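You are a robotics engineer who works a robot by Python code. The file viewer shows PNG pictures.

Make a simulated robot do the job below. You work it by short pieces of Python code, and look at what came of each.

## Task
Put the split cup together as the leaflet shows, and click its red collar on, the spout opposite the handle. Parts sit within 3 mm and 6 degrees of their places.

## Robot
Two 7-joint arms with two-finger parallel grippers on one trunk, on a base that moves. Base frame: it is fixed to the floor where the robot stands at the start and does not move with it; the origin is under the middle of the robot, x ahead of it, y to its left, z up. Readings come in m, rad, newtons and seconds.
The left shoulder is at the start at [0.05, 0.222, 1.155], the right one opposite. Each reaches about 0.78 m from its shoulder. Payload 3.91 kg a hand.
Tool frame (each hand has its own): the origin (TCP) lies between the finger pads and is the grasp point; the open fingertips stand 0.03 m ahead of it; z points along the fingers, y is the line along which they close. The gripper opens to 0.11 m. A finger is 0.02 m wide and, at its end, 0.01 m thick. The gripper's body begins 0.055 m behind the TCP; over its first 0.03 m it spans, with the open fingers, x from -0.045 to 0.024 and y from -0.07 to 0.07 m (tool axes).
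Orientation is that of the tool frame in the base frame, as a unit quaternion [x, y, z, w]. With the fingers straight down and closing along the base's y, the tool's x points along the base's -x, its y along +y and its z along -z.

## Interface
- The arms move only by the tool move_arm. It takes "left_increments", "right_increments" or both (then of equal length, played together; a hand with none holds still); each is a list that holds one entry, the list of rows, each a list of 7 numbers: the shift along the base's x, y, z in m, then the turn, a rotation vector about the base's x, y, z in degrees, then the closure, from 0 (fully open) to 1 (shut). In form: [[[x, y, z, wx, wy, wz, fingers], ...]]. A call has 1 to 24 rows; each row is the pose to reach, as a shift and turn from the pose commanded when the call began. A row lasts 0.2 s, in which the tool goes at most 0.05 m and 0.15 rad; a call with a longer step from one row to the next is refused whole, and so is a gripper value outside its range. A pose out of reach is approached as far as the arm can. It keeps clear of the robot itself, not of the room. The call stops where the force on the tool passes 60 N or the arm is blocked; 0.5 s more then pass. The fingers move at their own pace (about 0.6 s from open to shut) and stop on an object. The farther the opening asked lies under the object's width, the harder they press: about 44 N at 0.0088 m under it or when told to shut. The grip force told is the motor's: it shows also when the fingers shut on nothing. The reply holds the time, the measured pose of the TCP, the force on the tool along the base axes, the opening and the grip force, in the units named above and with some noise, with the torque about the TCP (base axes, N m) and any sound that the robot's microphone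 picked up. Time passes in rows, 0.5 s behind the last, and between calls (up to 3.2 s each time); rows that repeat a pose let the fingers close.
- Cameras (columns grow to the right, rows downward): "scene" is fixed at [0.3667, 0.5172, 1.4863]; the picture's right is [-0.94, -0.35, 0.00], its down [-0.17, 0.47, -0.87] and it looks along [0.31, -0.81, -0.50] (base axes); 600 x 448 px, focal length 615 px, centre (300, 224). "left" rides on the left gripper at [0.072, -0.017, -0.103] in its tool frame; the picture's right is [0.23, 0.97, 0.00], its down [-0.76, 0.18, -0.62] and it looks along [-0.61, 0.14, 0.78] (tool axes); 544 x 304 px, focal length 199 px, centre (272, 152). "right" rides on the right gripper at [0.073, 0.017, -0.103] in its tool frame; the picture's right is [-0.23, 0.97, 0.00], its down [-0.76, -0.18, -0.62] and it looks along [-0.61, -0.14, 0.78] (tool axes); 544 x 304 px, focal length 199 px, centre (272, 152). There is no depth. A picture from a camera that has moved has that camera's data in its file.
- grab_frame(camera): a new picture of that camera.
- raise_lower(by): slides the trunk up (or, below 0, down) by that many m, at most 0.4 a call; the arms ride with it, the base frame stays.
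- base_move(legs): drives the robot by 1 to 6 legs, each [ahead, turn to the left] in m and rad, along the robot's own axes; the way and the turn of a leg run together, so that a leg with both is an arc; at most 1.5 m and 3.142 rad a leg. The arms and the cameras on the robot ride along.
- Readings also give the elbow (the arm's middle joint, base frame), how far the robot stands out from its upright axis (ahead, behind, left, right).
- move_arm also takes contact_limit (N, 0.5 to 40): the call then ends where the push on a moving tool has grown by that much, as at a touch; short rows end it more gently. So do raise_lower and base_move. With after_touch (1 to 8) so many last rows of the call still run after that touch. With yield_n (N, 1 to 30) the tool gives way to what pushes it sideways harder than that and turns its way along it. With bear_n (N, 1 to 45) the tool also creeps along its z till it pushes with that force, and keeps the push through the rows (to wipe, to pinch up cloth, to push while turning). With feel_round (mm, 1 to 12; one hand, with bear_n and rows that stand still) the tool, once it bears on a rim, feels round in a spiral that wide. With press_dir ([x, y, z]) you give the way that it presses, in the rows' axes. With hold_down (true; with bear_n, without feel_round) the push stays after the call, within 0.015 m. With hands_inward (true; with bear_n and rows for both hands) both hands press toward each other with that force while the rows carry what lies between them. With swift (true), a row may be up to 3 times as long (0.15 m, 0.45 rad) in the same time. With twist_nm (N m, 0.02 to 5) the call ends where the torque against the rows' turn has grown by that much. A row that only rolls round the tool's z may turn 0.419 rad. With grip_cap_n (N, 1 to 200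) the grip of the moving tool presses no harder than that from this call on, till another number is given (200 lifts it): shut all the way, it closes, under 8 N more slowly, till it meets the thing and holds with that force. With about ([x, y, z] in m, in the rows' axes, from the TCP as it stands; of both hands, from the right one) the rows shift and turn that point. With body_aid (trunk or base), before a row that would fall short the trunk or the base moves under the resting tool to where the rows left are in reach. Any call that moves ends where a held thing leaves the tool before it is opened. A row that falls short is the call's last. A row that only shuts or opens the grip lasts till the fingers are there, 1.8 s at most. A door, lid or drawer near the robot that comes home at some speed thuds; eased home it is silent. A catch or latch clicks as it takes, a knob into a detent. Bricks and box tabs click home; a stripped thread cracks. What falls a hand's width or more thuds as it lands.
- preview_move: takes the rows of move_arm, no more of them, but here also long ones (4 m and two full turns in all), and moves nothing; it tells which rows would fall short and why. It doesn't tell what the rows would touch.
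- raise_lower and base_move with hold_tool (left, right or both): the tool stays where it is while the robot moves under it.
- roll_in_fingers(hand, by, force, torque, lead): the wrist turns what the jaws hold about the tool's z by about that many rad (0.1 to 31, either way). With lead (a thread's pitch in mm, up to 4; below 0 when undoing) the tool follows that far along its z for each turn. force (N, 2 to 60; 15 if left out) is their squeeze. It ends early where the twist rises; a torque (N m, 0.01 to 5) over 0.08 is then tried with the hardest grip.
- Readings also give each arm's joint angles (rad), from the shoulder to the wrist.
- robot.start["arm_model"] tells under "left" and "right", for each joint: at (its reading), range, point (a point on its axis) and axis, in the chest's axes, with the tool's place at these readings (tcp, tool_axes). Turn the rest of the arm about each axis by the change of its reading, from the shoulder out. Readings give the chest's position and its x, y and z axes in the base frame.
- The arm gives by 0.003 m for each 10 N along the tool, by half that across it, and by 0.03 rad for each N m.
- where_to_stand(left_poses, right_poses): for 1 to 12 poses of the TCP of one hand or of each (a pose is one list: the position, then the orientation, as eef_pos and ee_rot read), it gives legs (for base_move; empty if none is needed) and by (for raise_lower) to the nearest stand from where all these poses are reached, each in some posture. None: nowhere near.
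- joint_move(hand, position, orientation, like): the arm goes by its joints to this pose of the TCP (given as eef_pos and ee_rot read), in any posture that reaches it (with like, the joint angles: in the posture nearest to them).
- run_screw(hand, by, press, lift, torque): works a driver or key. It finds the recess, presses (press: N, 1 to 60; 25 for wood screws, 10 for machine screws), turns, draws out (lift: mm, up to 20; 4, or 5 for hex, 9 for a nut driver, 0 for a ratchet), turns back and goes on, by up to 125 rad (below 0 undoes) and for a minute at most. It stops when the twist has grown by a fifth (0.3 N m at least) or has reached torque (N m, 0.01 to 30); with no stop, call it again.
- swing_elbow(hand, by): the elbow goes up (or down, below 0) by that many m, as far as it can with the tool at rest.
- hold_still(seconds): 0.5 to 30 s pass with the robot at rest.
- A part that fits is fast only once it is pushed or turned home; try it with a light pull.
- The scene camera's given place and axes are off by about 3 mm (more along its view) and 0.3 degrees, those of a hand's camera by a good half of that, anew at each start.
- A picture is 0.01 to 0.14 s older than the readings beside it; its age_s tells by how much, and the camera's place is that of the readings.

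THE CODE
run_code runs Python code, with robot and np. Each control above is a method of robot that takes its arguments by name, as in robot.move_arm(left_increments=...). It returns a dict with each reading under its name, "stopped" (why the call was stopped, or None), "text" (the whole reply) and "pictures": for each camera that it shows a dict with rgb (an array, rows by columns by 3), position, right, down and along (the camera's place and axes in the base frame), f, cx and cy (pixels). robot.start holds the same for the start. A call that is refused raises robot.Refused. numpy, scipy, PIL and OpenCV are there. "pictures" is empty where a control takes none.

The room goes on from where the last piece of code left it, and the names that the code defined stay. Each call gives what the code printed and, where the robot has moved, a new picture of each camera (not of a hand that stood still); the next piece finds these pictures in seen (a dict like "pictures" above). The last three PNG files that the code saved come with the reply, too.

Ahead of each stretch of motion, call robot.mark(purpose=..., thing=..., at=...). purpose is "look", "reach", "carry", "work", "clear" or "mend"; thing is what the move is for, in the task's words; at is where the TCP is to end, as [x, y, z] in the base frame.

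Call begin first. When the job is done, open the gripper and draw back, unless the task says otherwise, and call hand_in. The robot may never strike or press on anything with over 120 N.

Request:
begin()

```text
The code runs in /workdir/runs/start0.
t: 0.0
left_eef_pos: [0.4458, 0.0614, 1.2206]
left_ee_rot: [-0.001, 1.0, 0.0, 0.001]
left_wrist_force: [0.2, 0.4, -0.5]
left_torque: [-0.04, 0.0, 0.0]
left_gripper_width: 0.1096
left_gripper_force: 0.1
left_joint angles: [2.288, 0.271, -1.808, 1.251, -0.909, 1.763, -2.178]
left_elbow: [0.2732, 0.2851, 1.3431]
right_eef_pos: [0.3701, -0.2816, 1.1855]
right_ee_rot: [-0.001, 1.0, 0.002, -0.001]
right_wrist_force: [0.3, -0.8, 0.5]
right_torque: [0.02, 0.01, -0.03]
right_gripper_width: 0.1101
right_gripper_force: 0.0
right_joint angles: [-0.326, 2.283, 0.7, 1.81, -0.855, 1.634, -2.513]
right_elbow: [0.1275, -0.438, 1.3435]
trunk travel left (down, up): [-0.397, 0.085]
robot x, y, heading: [-0.001, 0.0011, -0.002]
stands out: [0.494, 0.293, 0.352, 0.514]
chest position: [0.0001, -0.0, 1.1555]
chest axes: [[1.0, 0.0, 0.0], [0.0, 1.0, 0.0], [0.0, 0.0, 1.0]]
at 0 s; pictures: scene, right, left
```

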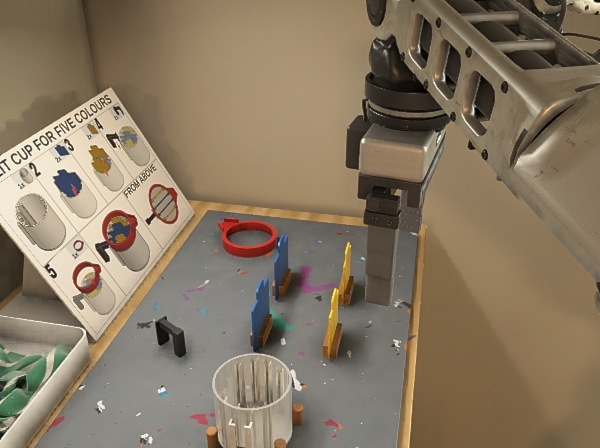

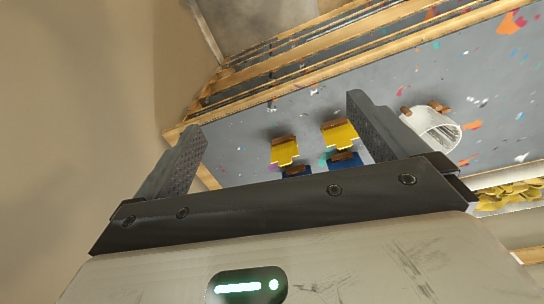

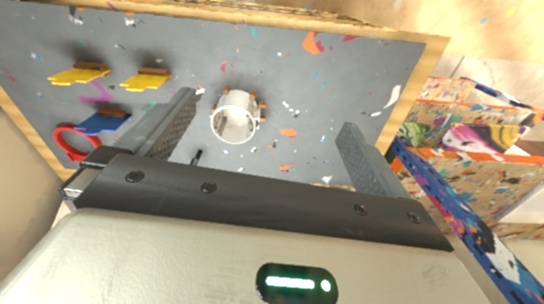

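```python
from PIL import Image
import cv2
print(robot.start.keys())
P=robot.start['pictures']
for k,v in P.items():
    print(k,{a:(b if a!='rgb' else b.shape) for a,b in v.items()})
def crop(img,box,s,name):
    im=Image.fromarray(img).crop(box)
    im=im.resize((int(im.width*s),int(im.height*s)),Image.BICUBIC); im.save(name)
crop(P['scene']['rgb'],(0,80,200,345),5,'a.png')
crop(P['scene']['rgb'],(140,200,400,448),4.5,'b.png')
print(robot.start['arm_model'])
```

```text
dict_keys(['stopped', 'text', 't', 'left_eef_pos', 'left_ee_rot', 'left_wrist_force', 'left_torque', 'left_gripper_width', 'left_gripper_force', 'left_joint angles', 'left_elbow', 'right_eef_pos', 'right_ee_rot', 'right_wrist_force', 'right_torque', 'right_gripper_width', 'right_gripper_force', 'right_joint angles', 'right_elbow', 'trunk travel left (down, up)', 'robot x, y, heading', 'stands out', 'chest position', 'chest axes', 'pictures', 'arm_model'])
scene {'position': array([0.3667, 0.5172, 1.4863]), 'right': array([-0.9361, -0.3517,  0.    ]), 'down': array([-0.175 ,  0.4658, -0.8674]), 'along': array([ 0.3051, -0.812 , -0.4975]), 'f': 615.4, 'cx': 300.0, 'cy': 224.0, 'age_s': 0.083, 'rgb': (448, 600, 3)}
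right {'position': array([ 0.2967, -0.2653,  1.2892]), 'right': array([0.2249, 0.9743, 0.0028]), 'down': array([ 0.7622, -0.1778,  0.6224]), 'along': array([ 0.607 , -0.1378, -0.7827]), 'f': 198.6, 'cx': 272.0, 'cy': 152.0, 'age_s': 0.053, 'rgb': (304, 544, 3)}
left {'position': array([0.3724, 0.0446, 1.3238]), 'right': array([-0.2297,  0.9732, -0.0014]), 'down': array([0.7607, 0.1804, 0.6236]), 'along': array([ 0.6071,  0.1422, -0.7818]), 'f': 198.6, 'cx': 272.0, 'cy': 152.0, 'age_s': 0.024, 'rgb': (304, 544, 3)}
{'left': {'at': [2.28813, 0.27, -1.80851, 1.2514, -0.90862, 1.76331, -2.17747], 'range': [[-1.15192, 2.96706], [-0.40143, 2.56563], [-2.56563, 2.56563], [0.03491, 2.51327], [-2.86234, 2.86234], [-2.00713, 2.00713], [-3.00197, 3.00197]], 'point': [[0.05, 0.1578, 0.0], [0.05, 0.2222, 0.0], [0.1148, 0.2461, 0.0566], [0.2731, 0.2829, 0.1884], [0.3364, 0.2196, 0.2182], [0.4462, 0.0619, 0.2558], [0.4462, 0.0618, 0.2008]], 'axis': [[0.0, -1.0, 0.0], [-0.6573, 0.0, 0.7536], [-0.7263, -0.2668, -0.6335], [0.5915, 0.2269, -0.7737], [-0.5605, 0.8055, -0.1923], [0.8208, 0.5713, 0.0005], [-0.0009, 0.0005, 1.0]], 'slides': [False, False, False, False, False, False, False], 'tcp': [0.4463, 0.0618, 0.0658], 'tool_axes': [[-1.0, -0.0014, -0.0009], [-0.0014, 1.0, -0.0005], [0.0009, -0.0005, -1.0]]}, 'right': {'at': [-0.32568, 2.28272, 0.69953, 1.81008, -0.85486, 1.63398, -2.51258], 'range': [[-1.15192, 2.96706], [-0.40143, 2.56563], [-2.56563, 2.56563], [0.03491, 2.51327], [-2.86234, 2.86234], [-2.00713, 2.00713], [-3.00197, 3.00197]], 'point': [[0.05, -0.1578, 0.0], [0.05, -0.2222, 0.0], [0.0687, -0.2898, 0.0553], [0.1298, -0.4391, 0.1885], [0.2124, -0.3977, 0.2075], [0.3703, -0.2825, 0.2201], [0.3702, -0.2823, 0.1651]], 'axis': [[0.0, -1.0, 0.0], [-0.9474, 0.0, 0.32], [0.2091,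 -0.7571, 0.619], [-0.4246, 0.4999, 0.7549], [0.8063, 0.588, 0.0641], [-0.5894, 0.8079, 0.0029], [-0.0009, 0.0029, -1.0]], 'slides': [False, False, False, False, False, False, False], 'tcp': [0.3701, -0.282, 0.0301], 'tool_axes': [[-1.0, -0.0013, 0.0009], [-0.0013, 1.0, 0.0029], [-0.0009, 0.0029, -1.0]]}}
at 0 s; pictures: a.png, b.png
```

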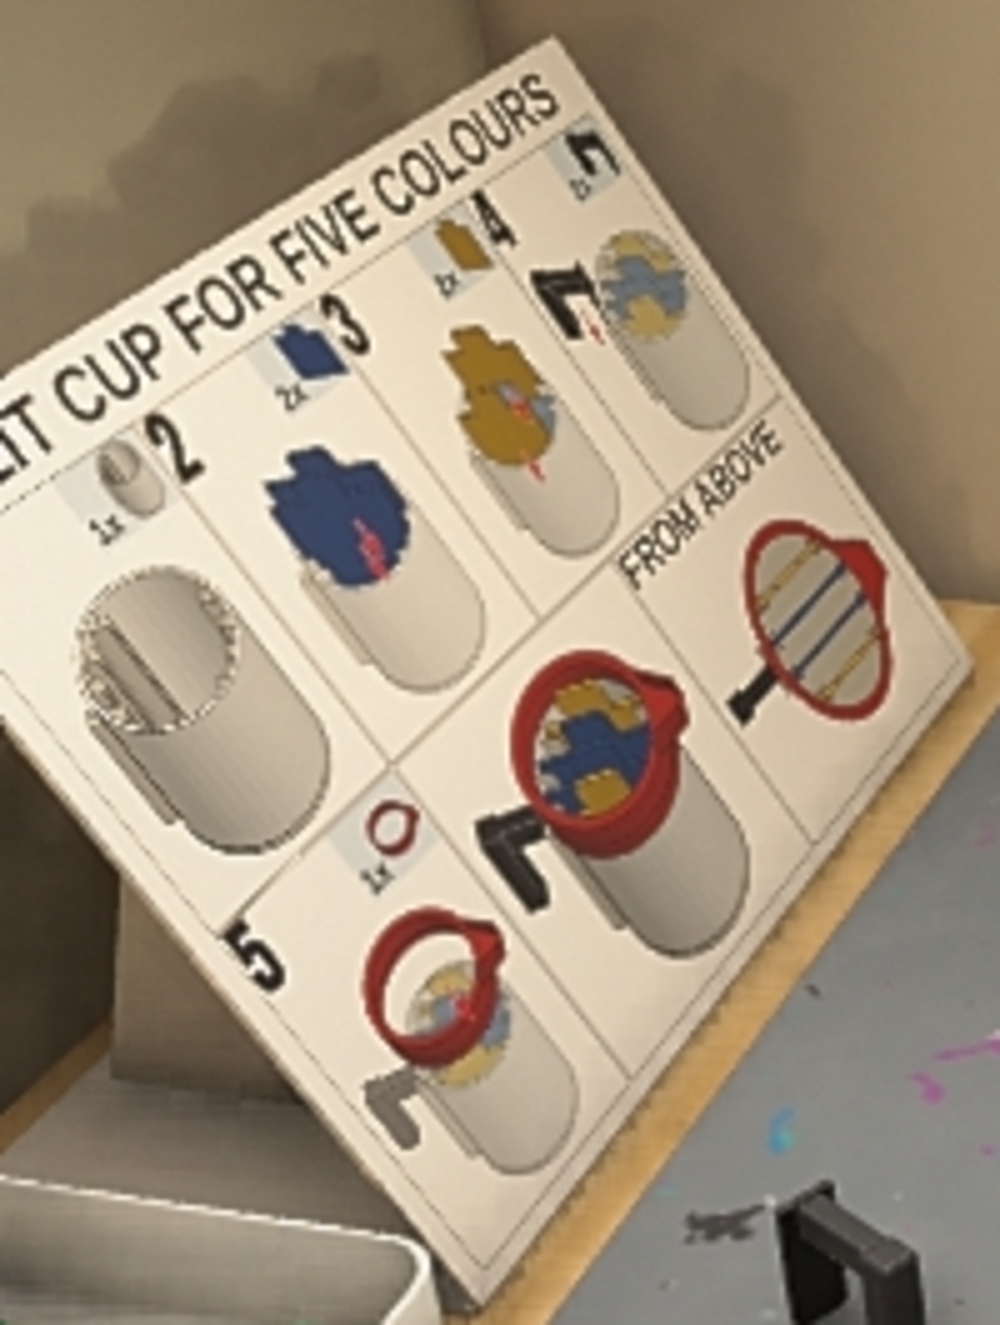

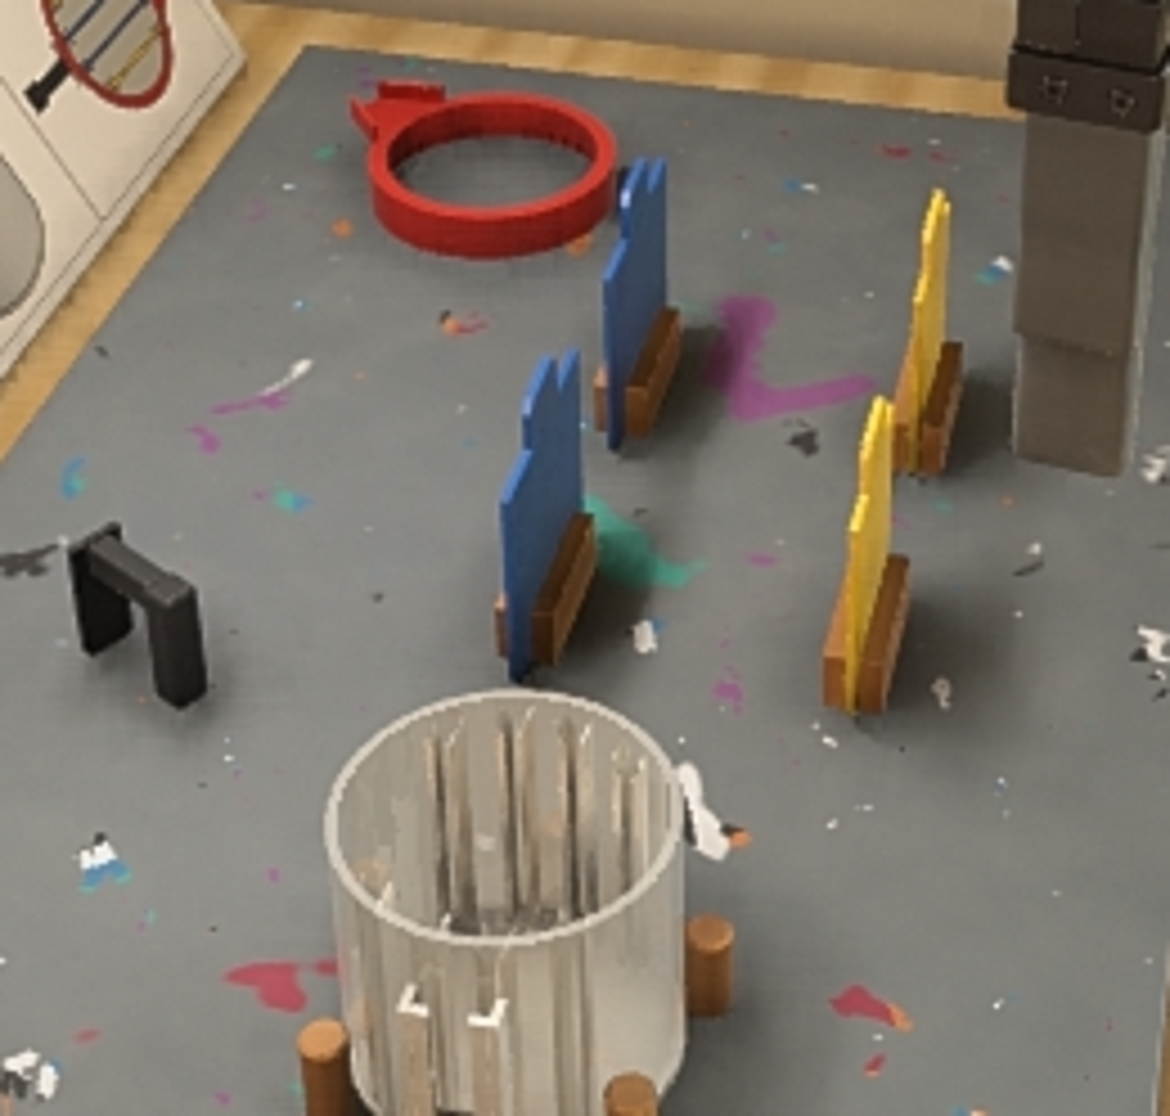

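```python
def avg(cam,n=8):
    fr=[robot.grab_frame(camera=cam) for _ in range(n)]
    p=dict(fr[-1]['pictures'][cam])
    p['rgbf']=np.mean([f['pictures'][cam]['rgb'].astype(float) for f in fr],0)
    p['rgb']=np.clip(p['rgbf']+.5,0,255).astype(np.uint8)
    return p
r=robot.grab_frame(camera='scene'); print(r.keys()); print(r['text'])
S0=avg('scene');L0=avg('left');R0=avg('right')
src=np.float32([[110.6,87.4],[194.5,212.6],[95,340],[-30,178]])
# top-left unknown; use lines
def line(p,q): return np.cross([*p,1],[*q,1])
tl=np.cross(line((110.6,87.4),(0,155)),line((95,340),(0,225)));tl=tl[:2]/tl[2];print(tl)
src=np.float32([tl,[110.6,87.4],[194.5,212.6],[95,340]])
H=cv2.getPerspectiveTransform(src,np.float32([[0,0],[1400,0],[1400,1000],[0,1000]]))
Image.fromarray(cv2.warpPerspective(S0['rgb'],H,(1400,1000),flags=cv2.INTER_CUBIC)).save('a.png')
crop(L0['rgb'],(30,40,300,190),5,'b.png')
crop(R0['rgb'],(250,80,480,190),6,'c.png')
```

```text
dict_keys(['stopped', 'text', 'taken', 'pictures'])
taken
[-38.42484719 178.4857113 ]
at 0 s; pictures: a.png, b.png, c.png
```

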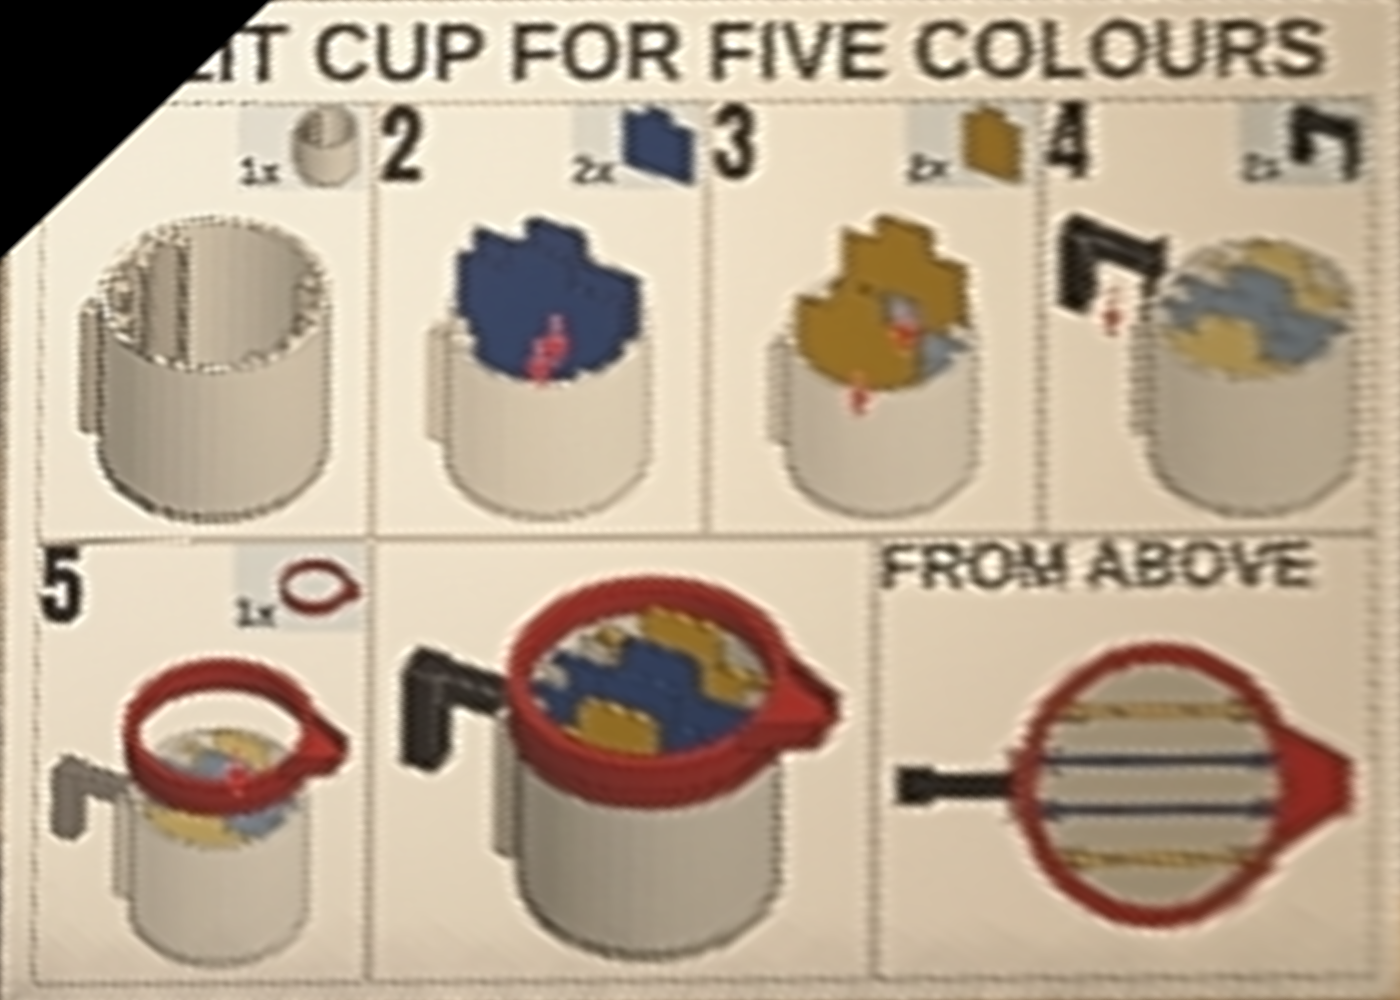

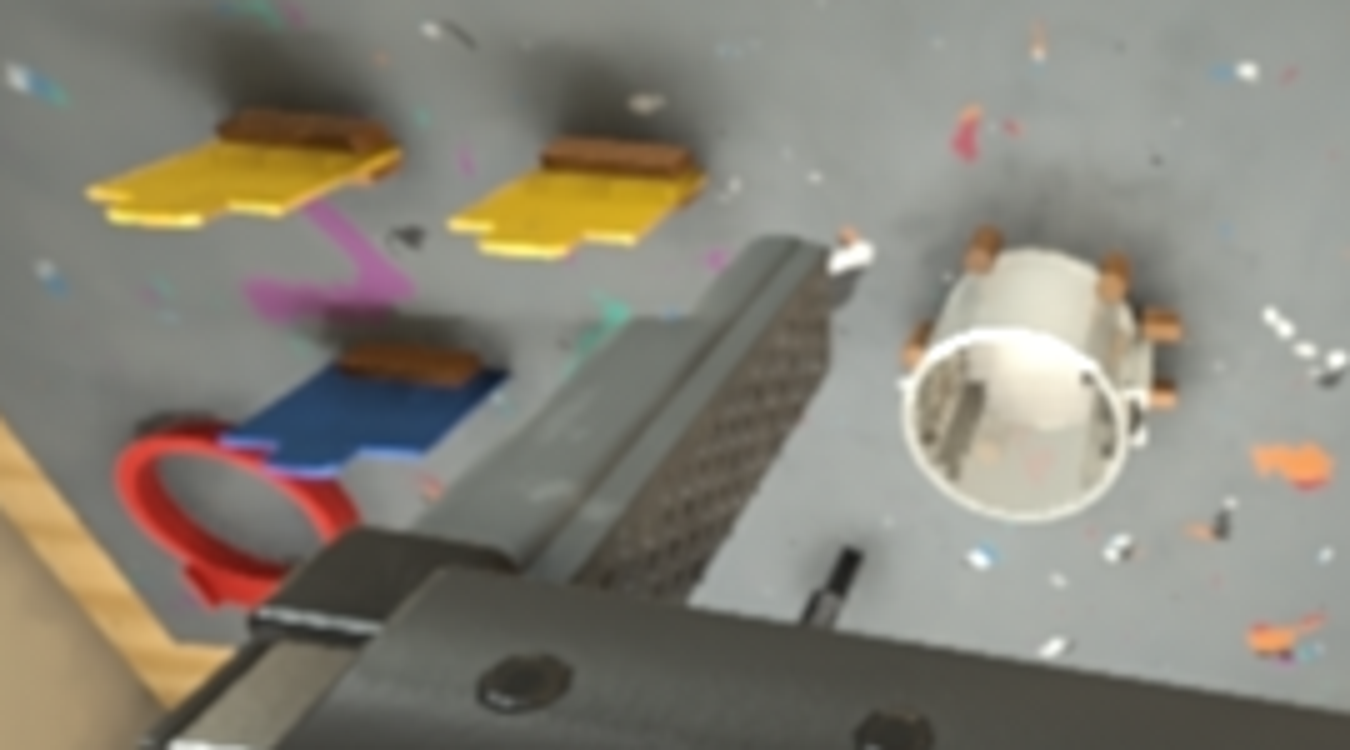

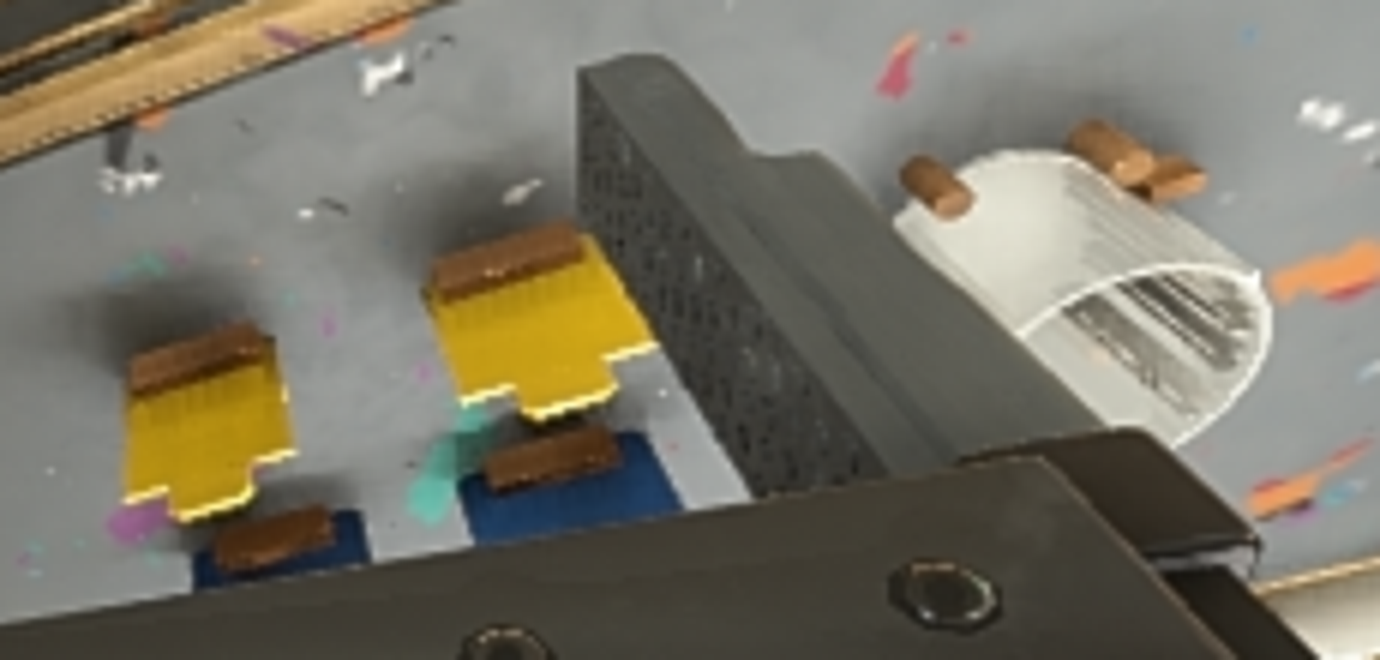

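```python
from PIL import ImageDraw
from scipy.spatial.transform import Rotation as Rot
from scipy.optimize import least_squares
def ray(p,uv):
    d=p['along']+p['right']*(uv[0]-p['cx'])/p['f']+p['down']*(uv[1]-p['cy'])/p['f']
    return np.array(p['position']),d/np.linalg.norm(d)
def proj(p,X):
    X=np.asarray(X,float)-p['position']; z=X@p['along']
    return np.stack([p['cx']+p['f']*(X@p['right'])/z,p['cy']+p['f']*(X@p['down'])/z],-1)
def tri(*obs):
    A=np.zeros((3,3));b=np.zeros(3)
    for p,uv in obs:
        o,d=ray(p,uv);M=np.eye(3)-np.outer(d,d);A+=M;b+=M@o
    X=np.linalg.solve(A,b)
    return X,[np.round(proj(p,X)-uv,2) for p,uv in obs]
def onz(p,uv,z):
    o,d=ray(p,uv);return o+d*(z-o[2])/d[2]
# continuous pixel coords: pixel i covers [i,i+1]
def view(p,box,s,name,pts=None,lines=None,grid=10,gain=None):
    img=p['rgb']
    if gain is not None:
        img=np.clip((p.get('rgbf',img).astype(float)-gain[0])*255/(gain[1]-gain[0]),0,255).astype(np.uint8)
    im=Image.fromarray(img).crop(box); im=im.resize((int(im.width*s),int(im.height*s)),Image.BICUBIC)
    d=ImageDraw.Draw(im)
    T=lambda uv:((uv[0]-box[0])*s,(uv[1]-box[1])*s)
    if grid:
        for x in range(-(-box[0]//grid)*grid,box[2],grid):
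            d.line([T((x,box[1])),(T((x,0))[0],8)],fill=(0,255,255)); d.text((T((x,0))[0]+2,8),str(x),fill=(0,255,255))
            for y in range(-(-box[1]//grid)*grid,box[3],grid):
                a,b=T((x,y)); d.ellipse([a-1,b-1,a+1,b+1],fill=(0,255,255))
        for y in range(-(-box[1]//grid)*grid,box[3],grid):
            d.text((2,T((0,y))[1]-4),str(y),fill=(0,255,255))
    for L in (lines or []):
        d.line([T(q) for q in proj(p,L)],fill=(255,0,255),width=1)
    if pts is not None:
        for q in proj(p,pts):
            a,b=T(q); d.ellipse([a-2.5,b-2.5,a+2.5,b+2.5],outline=(255,0,0))
    im.save(name)
view(S0,(195,340,315,448),10,'a.png')
view(L0,(195,75,285,155),12,'b.png')
view(S0,(210,205,370,370),7,'c.png')
# table splashes
for n,s,l,r_ in [('red',(140+865/4.5,200+1003/4.5),(30+966/5,40+138/5),(250+897/6,80+75/6)),
   ('white',(140+942/4.5,200+690/4.5),(30+646/5,40+102/5),(250+518/6,80+192/6)),
   ('purple',(140+728/4.5,200+690/4.5),(30+716/5,40+259/5),None),
   ('wh2',(140+1035/4.5,200+549/4.5),(30+431/5,40+30/5),(250+306/6,80+212/6)),
   ('bluew',(140+98/4.5,200+858/4.5),(30+980/5,40+558/5),None)]:
    ob=[(S0,s),(L0,l)]+([(R0,r_)] if r_ else [])
    print(n,*tri(*ob))
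```

```text
red [ 0.52498728 -0.02921143  0.86358741] [array([ 1.55, -0.92]), array([1.06, 1.61]), array([-0.8 , -0.59])]
white [ 0.54239223 -0.16611439  0.86267144] [array([ 1.48, -0.79]), array([1.32, 1.74]), array([-0.56, -0.56])]
purple [ 0.61278229 -0.14879811  0.85216918] [array([0.78, 0.68]), array([-0.17,  0.62])]
wh2 [ 0.53263118 -0.24888258  0.86300511] [array([ 1.45, -1.09]), array([2.11, 1.68]), array([-0.6 , -0.31])]
bluew [ 0.76938821 -0.00589984  0.85391142] [array([0.48, 0.63]), array([-0.14,  0.35])]
at 0 s; pictures: a.png, b.png, c.png
```

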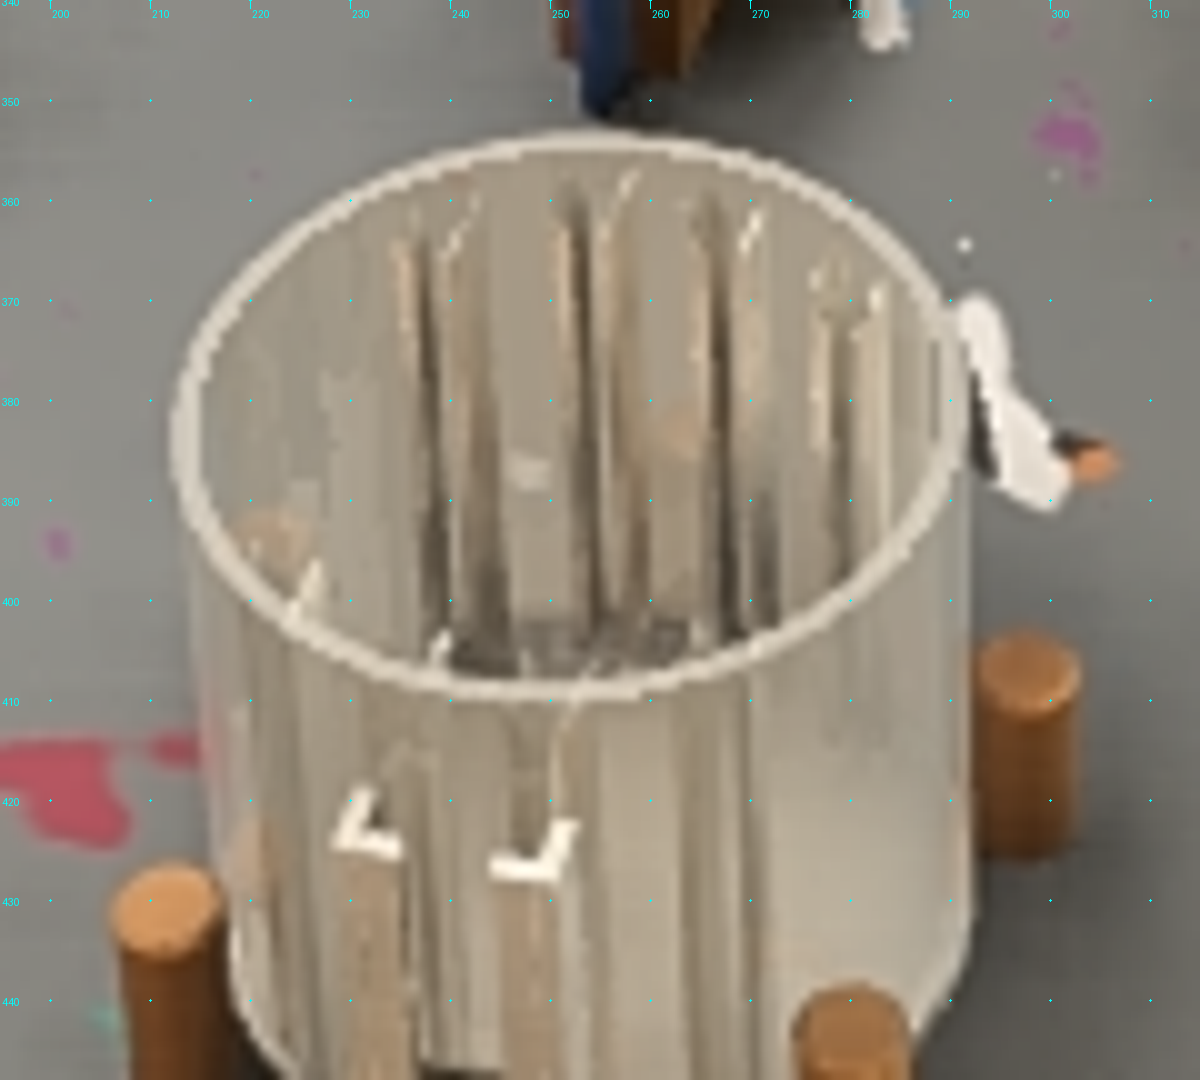

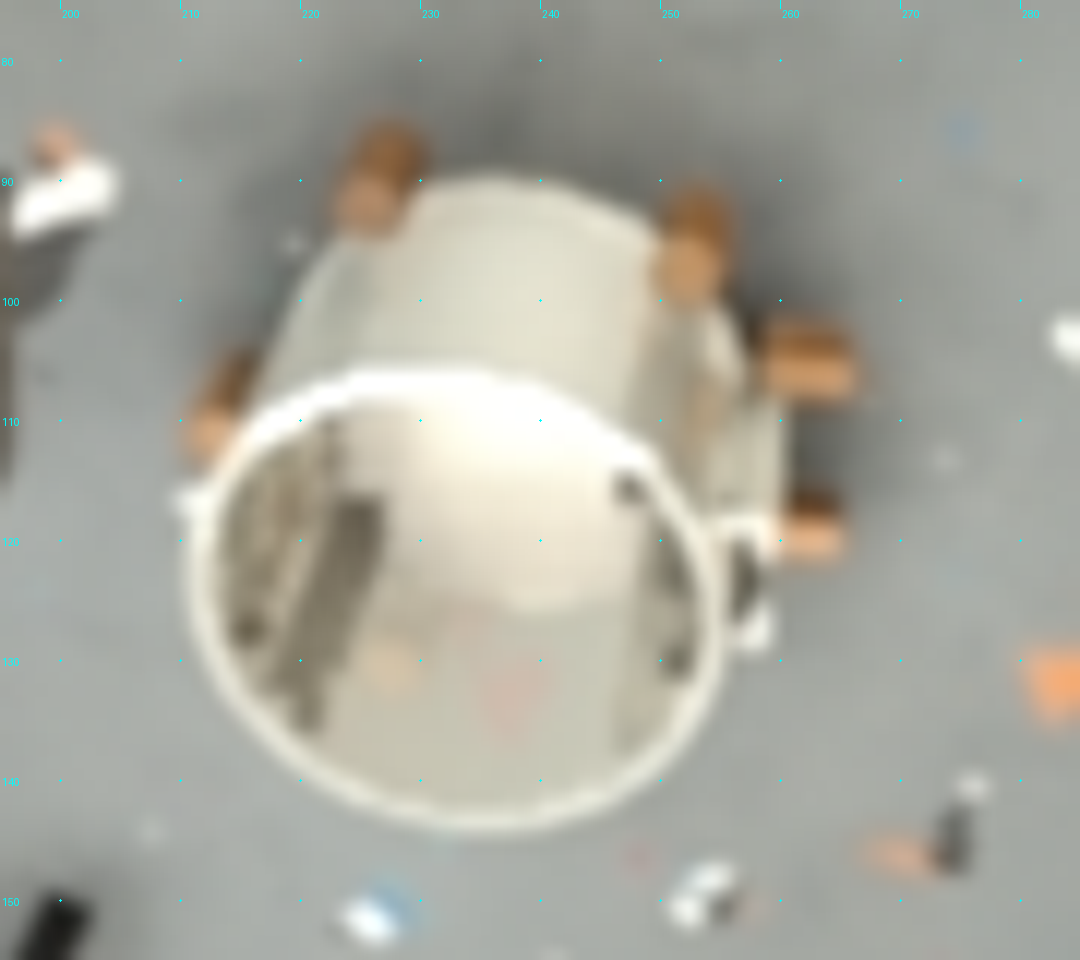

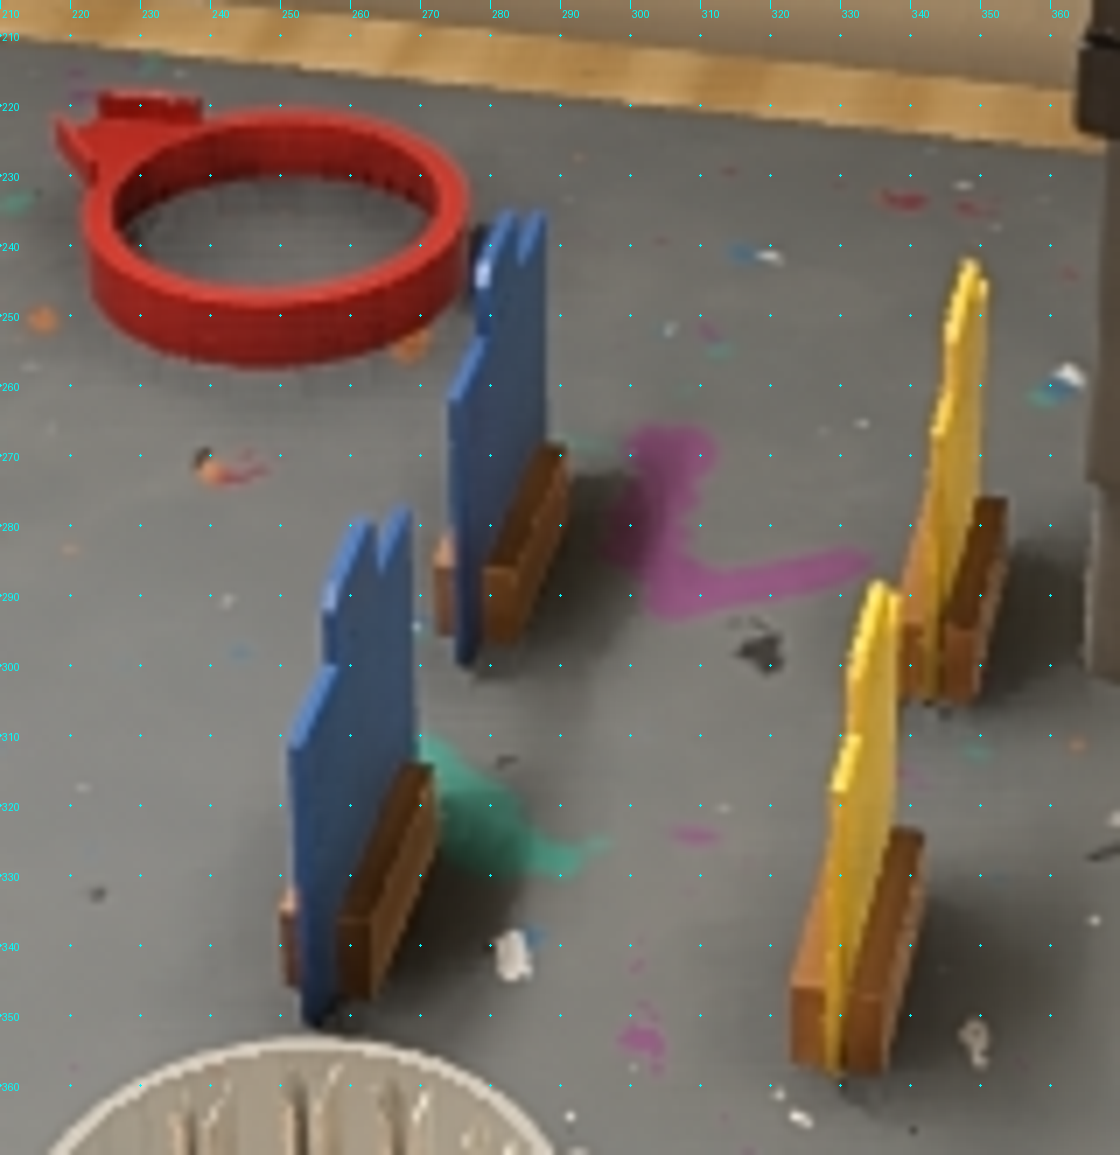

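```python
def ortho(p,z,xr,yr,res,key='rgb'):
    xs=np.arange(xr[0],xr[1],res);ys=np.arange(yr[0],yr[1],res)
    Y,X=np.meshgrid(ys,xs)
    Pn=np.stack([X,Y,np.full_like(X,z)],-1)
    uv=proj(p,Pn)-0.5
    bad=((Pn-p['position'])@p['along'])<0.01
    uv[bad]=-100
    return cv2.remap(p[key].astype(np.float32) if key!='rgb' else p[key],uv[...,0].astype(np.float32),uv[...,1].astype(np.float32),cv2.INTER_CUBIC)
def showortho(p,z,xr,yr,res,name,step=0.05):
    im=Image.fromarray(ortho(p,z,xr,yr,res));d=ImageDraw.Draw(im)
    for x in np.arange(np.ceil(xr[0]/step)*step,xr[1],step):
        d.text((2,(x-xr[0])/res-4),'%.3f'%x,fill=(0,255,255))
        for y in np.arange(np.ceil(yr[0]/step)*step,yr[1],step):
            a,b=(y-yr[0])/res,(x-xr[0])/res;d.ellipse([a-1,b-1,a+1,b+1],fill=(0,255,255))
    for y in np.arange(np.ceil(yr[0]/step)*step,yr[1],step):
        d.text(((y-yr[0])/res,2),'%.3f'%y,fill=(0,255,255))
    im.save(name)
for p,n in [(S0,'a.png'),(L0,'b.png'),(R0,'c.png')]:
    showortho(p,0.858,(0.3,1.1),(-0.7,0.6),0.001,n)
```

```text
at 0 s; pictures: a.png, b.png, c.png
```

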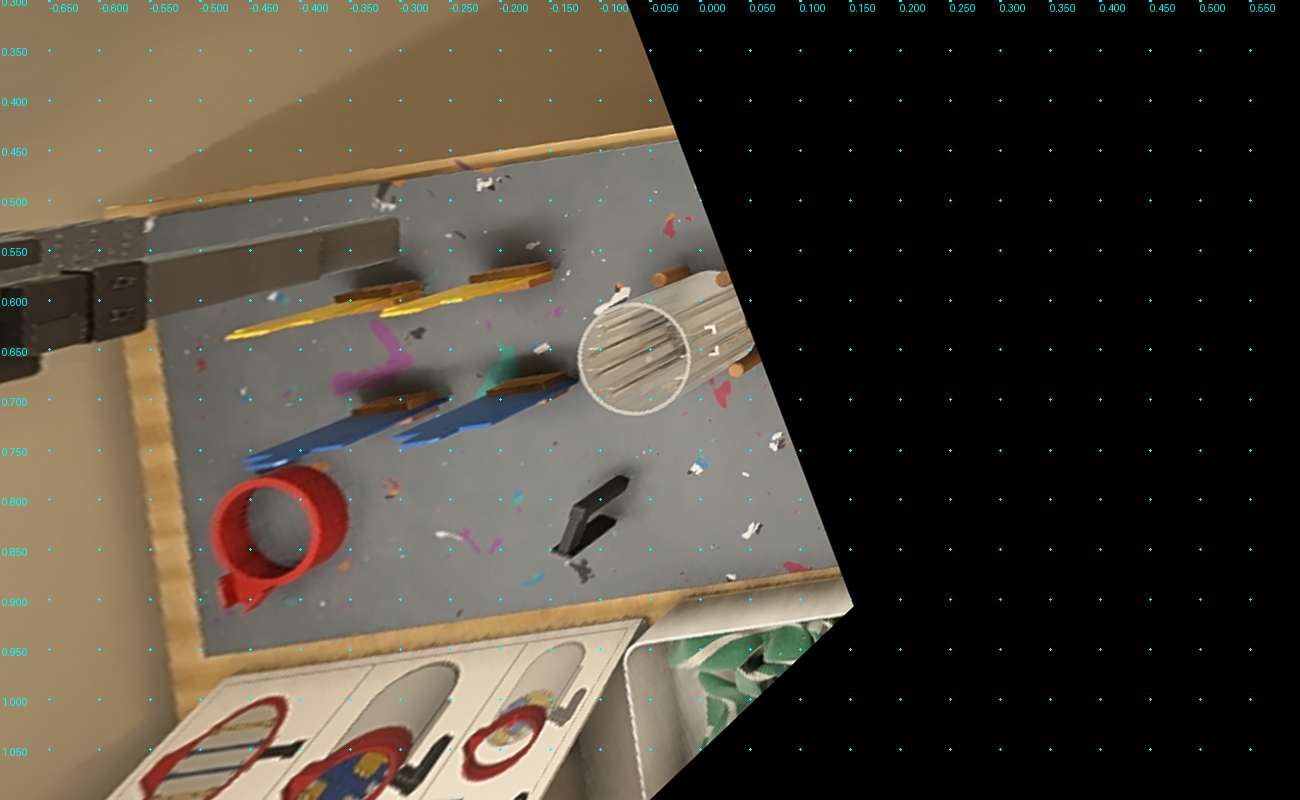

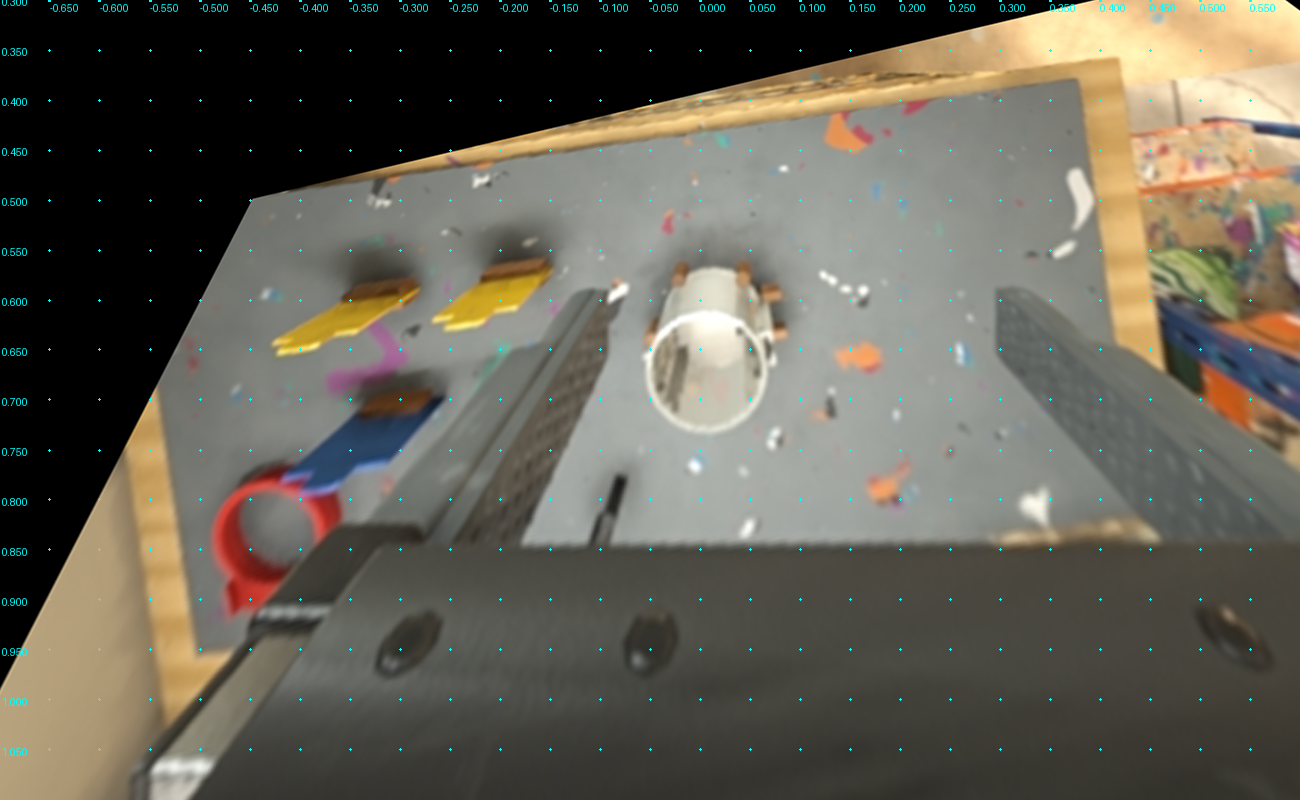

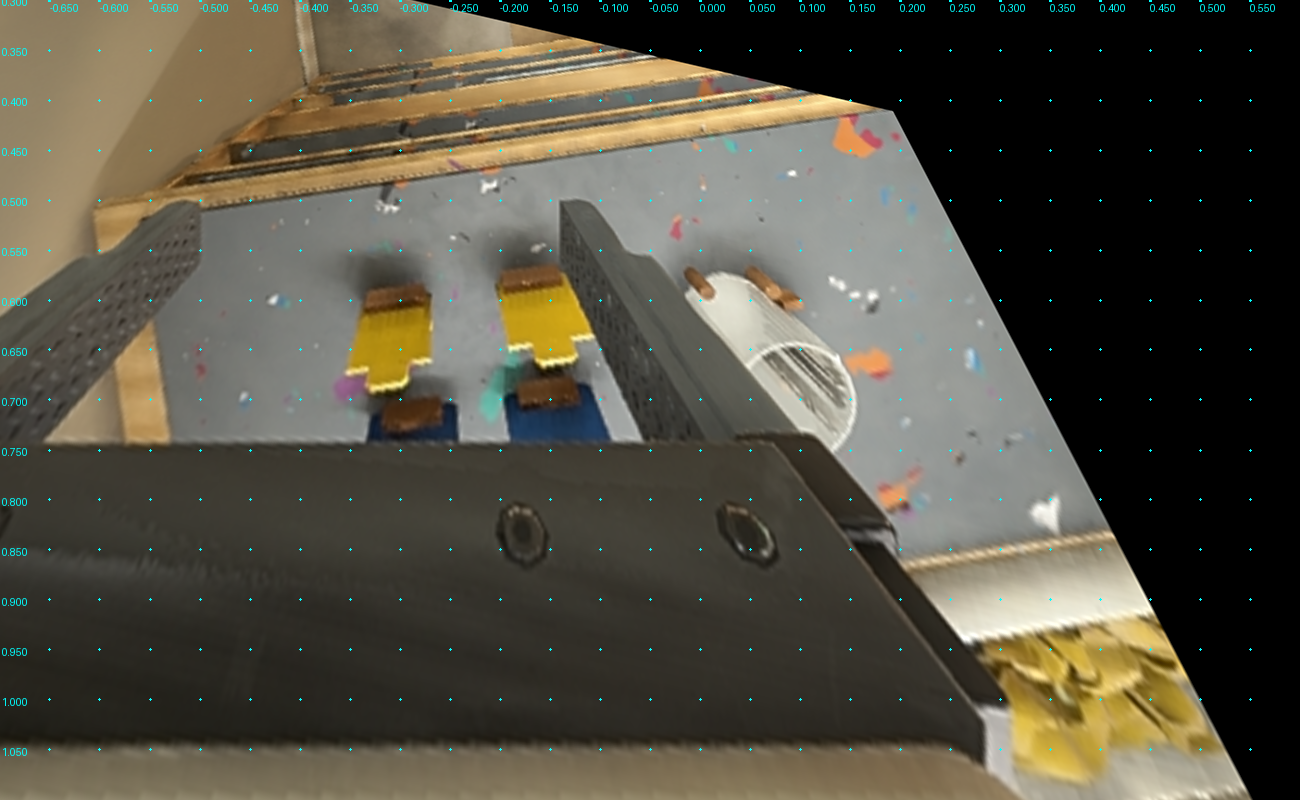

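```python
Rdown=Rot.from_quat([0,1,0,0])
def Q(yaw,tilt=None):
    R=Rot.from_euler('z',yaw,degrees=True)*Rdown
    if tilt is not None: R=Rot.from_rotvec(np.radians(tilt))*R
    return R
def pose(p,R): return [*map(float,p),*map(float,R.as_quat())]
div=[pose((0.688,-0.16,0.97),Q(-82)),pose((0.706,-0.295,0.97),Q(-82)),pose((0.577,-0.18,0.97),Q(-82)),pose((0.597,-0.31,0.97),Q(-82)),pose((0.64,0.02,1.09),Q(-82)),pose((0.64,0.02,0.97),Q(-82))]
han=[pose((0.80,-0.085,0.915),Q(-18)),pose((0.60,0.09,0.96),Q(-82))]
col=[pose((0.81,-0.40,0.895),Q(-21)),pose((0.61,0.015,0.97),Q(-82))]
for n,ps in [('div',div),('han',han),('col',col),('all',div+han+col)]:
    print(n,robot.where_to_stand(right_poses=ps)['text'])
print('left han',robot.where_to_stand(left_poses=han)['text'])
print([onz(R0,uv,0) for uv in [(196,0),(222,60)]])
fr=[robot.grab_frame(camera='right')['pictures']['right'] for _ in range(3)]
for f in fr: print(f['position'],f['along'],f['rgb'][100,300])
view(R0,(100,0,400,160),4,'a.png',grid=20)
```

```text
div legs: [[0.075, 0.0], [0.0, 0.524]]
by: 0.0
han legs: [[0.0, -0.983], [0.2704, 0.0], [0.0, 2.03]]
by: 0.0
col legs: [[0.0, -0.983], [0.2704, 0.0], [0.0, 2.03]]
by: 0.0
all legs: [[0.0, -0.983], [0.2704, 0.0], [0.0, 2.03]]
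by: 0.0
left han legs: [[0.0, -0.983], [0.2704, 0.0], [0.0, -0.065]]
by: 0.0
[array([ 0.23284009, -0.64850416,  0.        ]), array([ 0.5340298 , -0.62705053,  0.        ])]
[ 0.2967 -0.2653  1.2892] [ 0.607  -0.1378 -0.7827] [142 144 140]
[ 0.2967 -0.2653  1.2892] [ 0.607  -0.1378 -0.7827] [143 144 140]
[ 0.2967 -0.2653  1.2892] [ 0.607  -0.1378 -0.7827] [150 151 146]
at 0 s; pictures: scene, a.png
```

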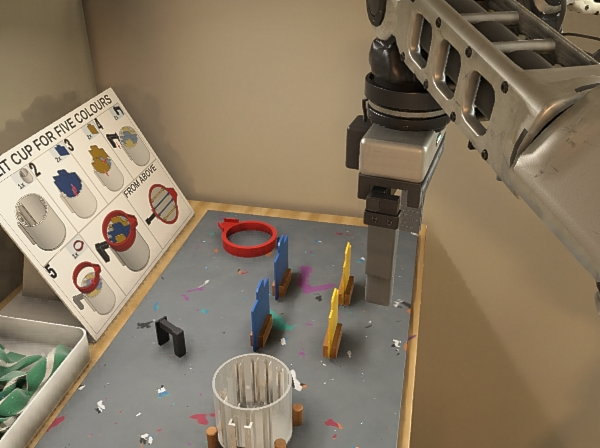

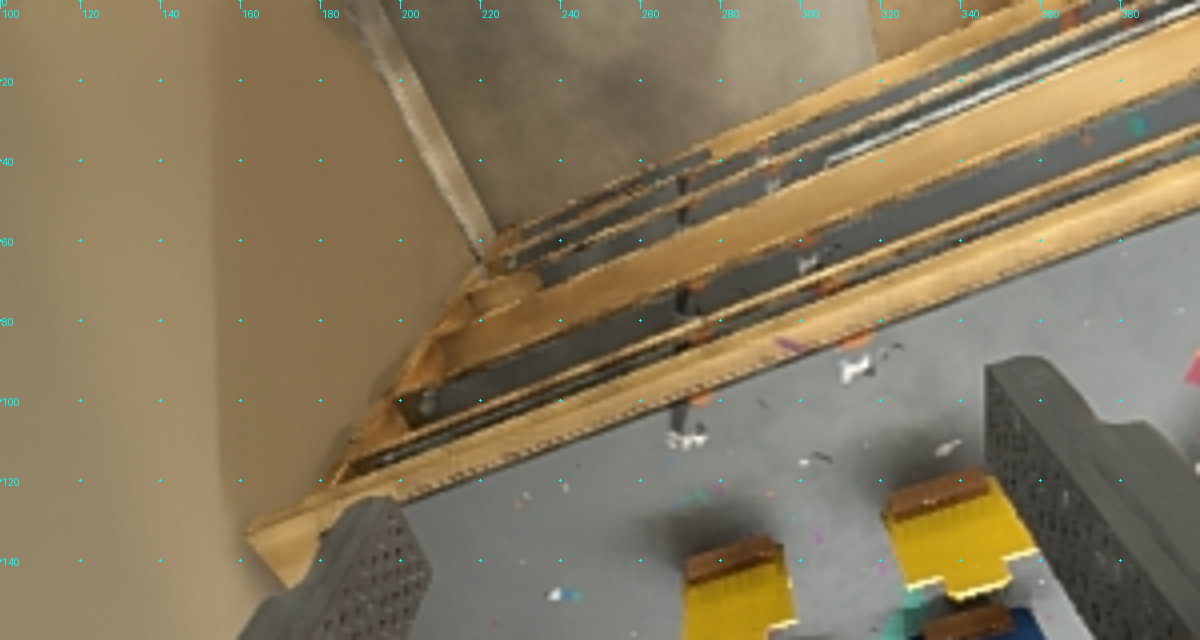

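```python
def stand_of(legs):
    x=y=h=0
    for d,t in legs:
        if abs(t)<1e-6: x+=d*np.cos(h);y+=d*np.sin(h)
        else:
            r=d/t;x+=r*(np.sin(h+t)-np.sin(h));y+=-r*(np.cos(h+t)-np.cos(h));h+=t
    return np.round([x,y,np.degrees(h)],3)
for p in [(0.7,-0.085,0.915),(0.75,-0.085,0.915),(0.78,-0.085,0.95),(0.85,-0.085,0.95),(0.92,-0.085,0.95),(0.75,-0.4,0.95),(0.8,-0.4,0.95),(0.78,0.1,0.95)]:
    r=robot.where_to_stand(right_poses=[pose(p,Q(-18))])
    print(p, stand_of(r['legs']) if r.get('legs') is not None else r['text'], r.get('by'))
print([onz(R0,uv,0).round(3) for uv in [(195.5,0),(209,28),(224,58)]])
print(onz(R0,(161.5,133),0.858),onz(R0,(172,146.5),0.858))
```

```text
(0.7, -0.085, 0.915) [ 0.075  0.075 29.966] 0.0
(0.75, -0.085, 0.915) [ 0.075  0.    59.989] 0.0
(0.78, -0.085, 0.95) [ 0.075  0.    59.989] 0.0
(0.85, -0.085, 0.95) [ 0.15  -0.225 89.954] 0.0
(0.92, -0.085, 0.95) [ 0.15  -0.225 89.954] 0.0
(0.75, -0.4, 0.95) [ 0.15  -0.225 29.966] 0.0
(0.8, -0.4, 0.95) [ 0.15  -0.225 59.989] 0.0
(0.78, 0.1, 0.95) [ 0.075  0.15  60.046] 0.0
[array([ 0.232, -0.651,  0.   ]), array([ 0.362, -0.635,  0.   ]), array([ 0.526, -0.611,  0.   ])]
[ 0.50568026 -0.60404762  0.858     ] [ 0.55102976 -0.60078034  0.858     ]
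at 0 s; pictures: scene
```

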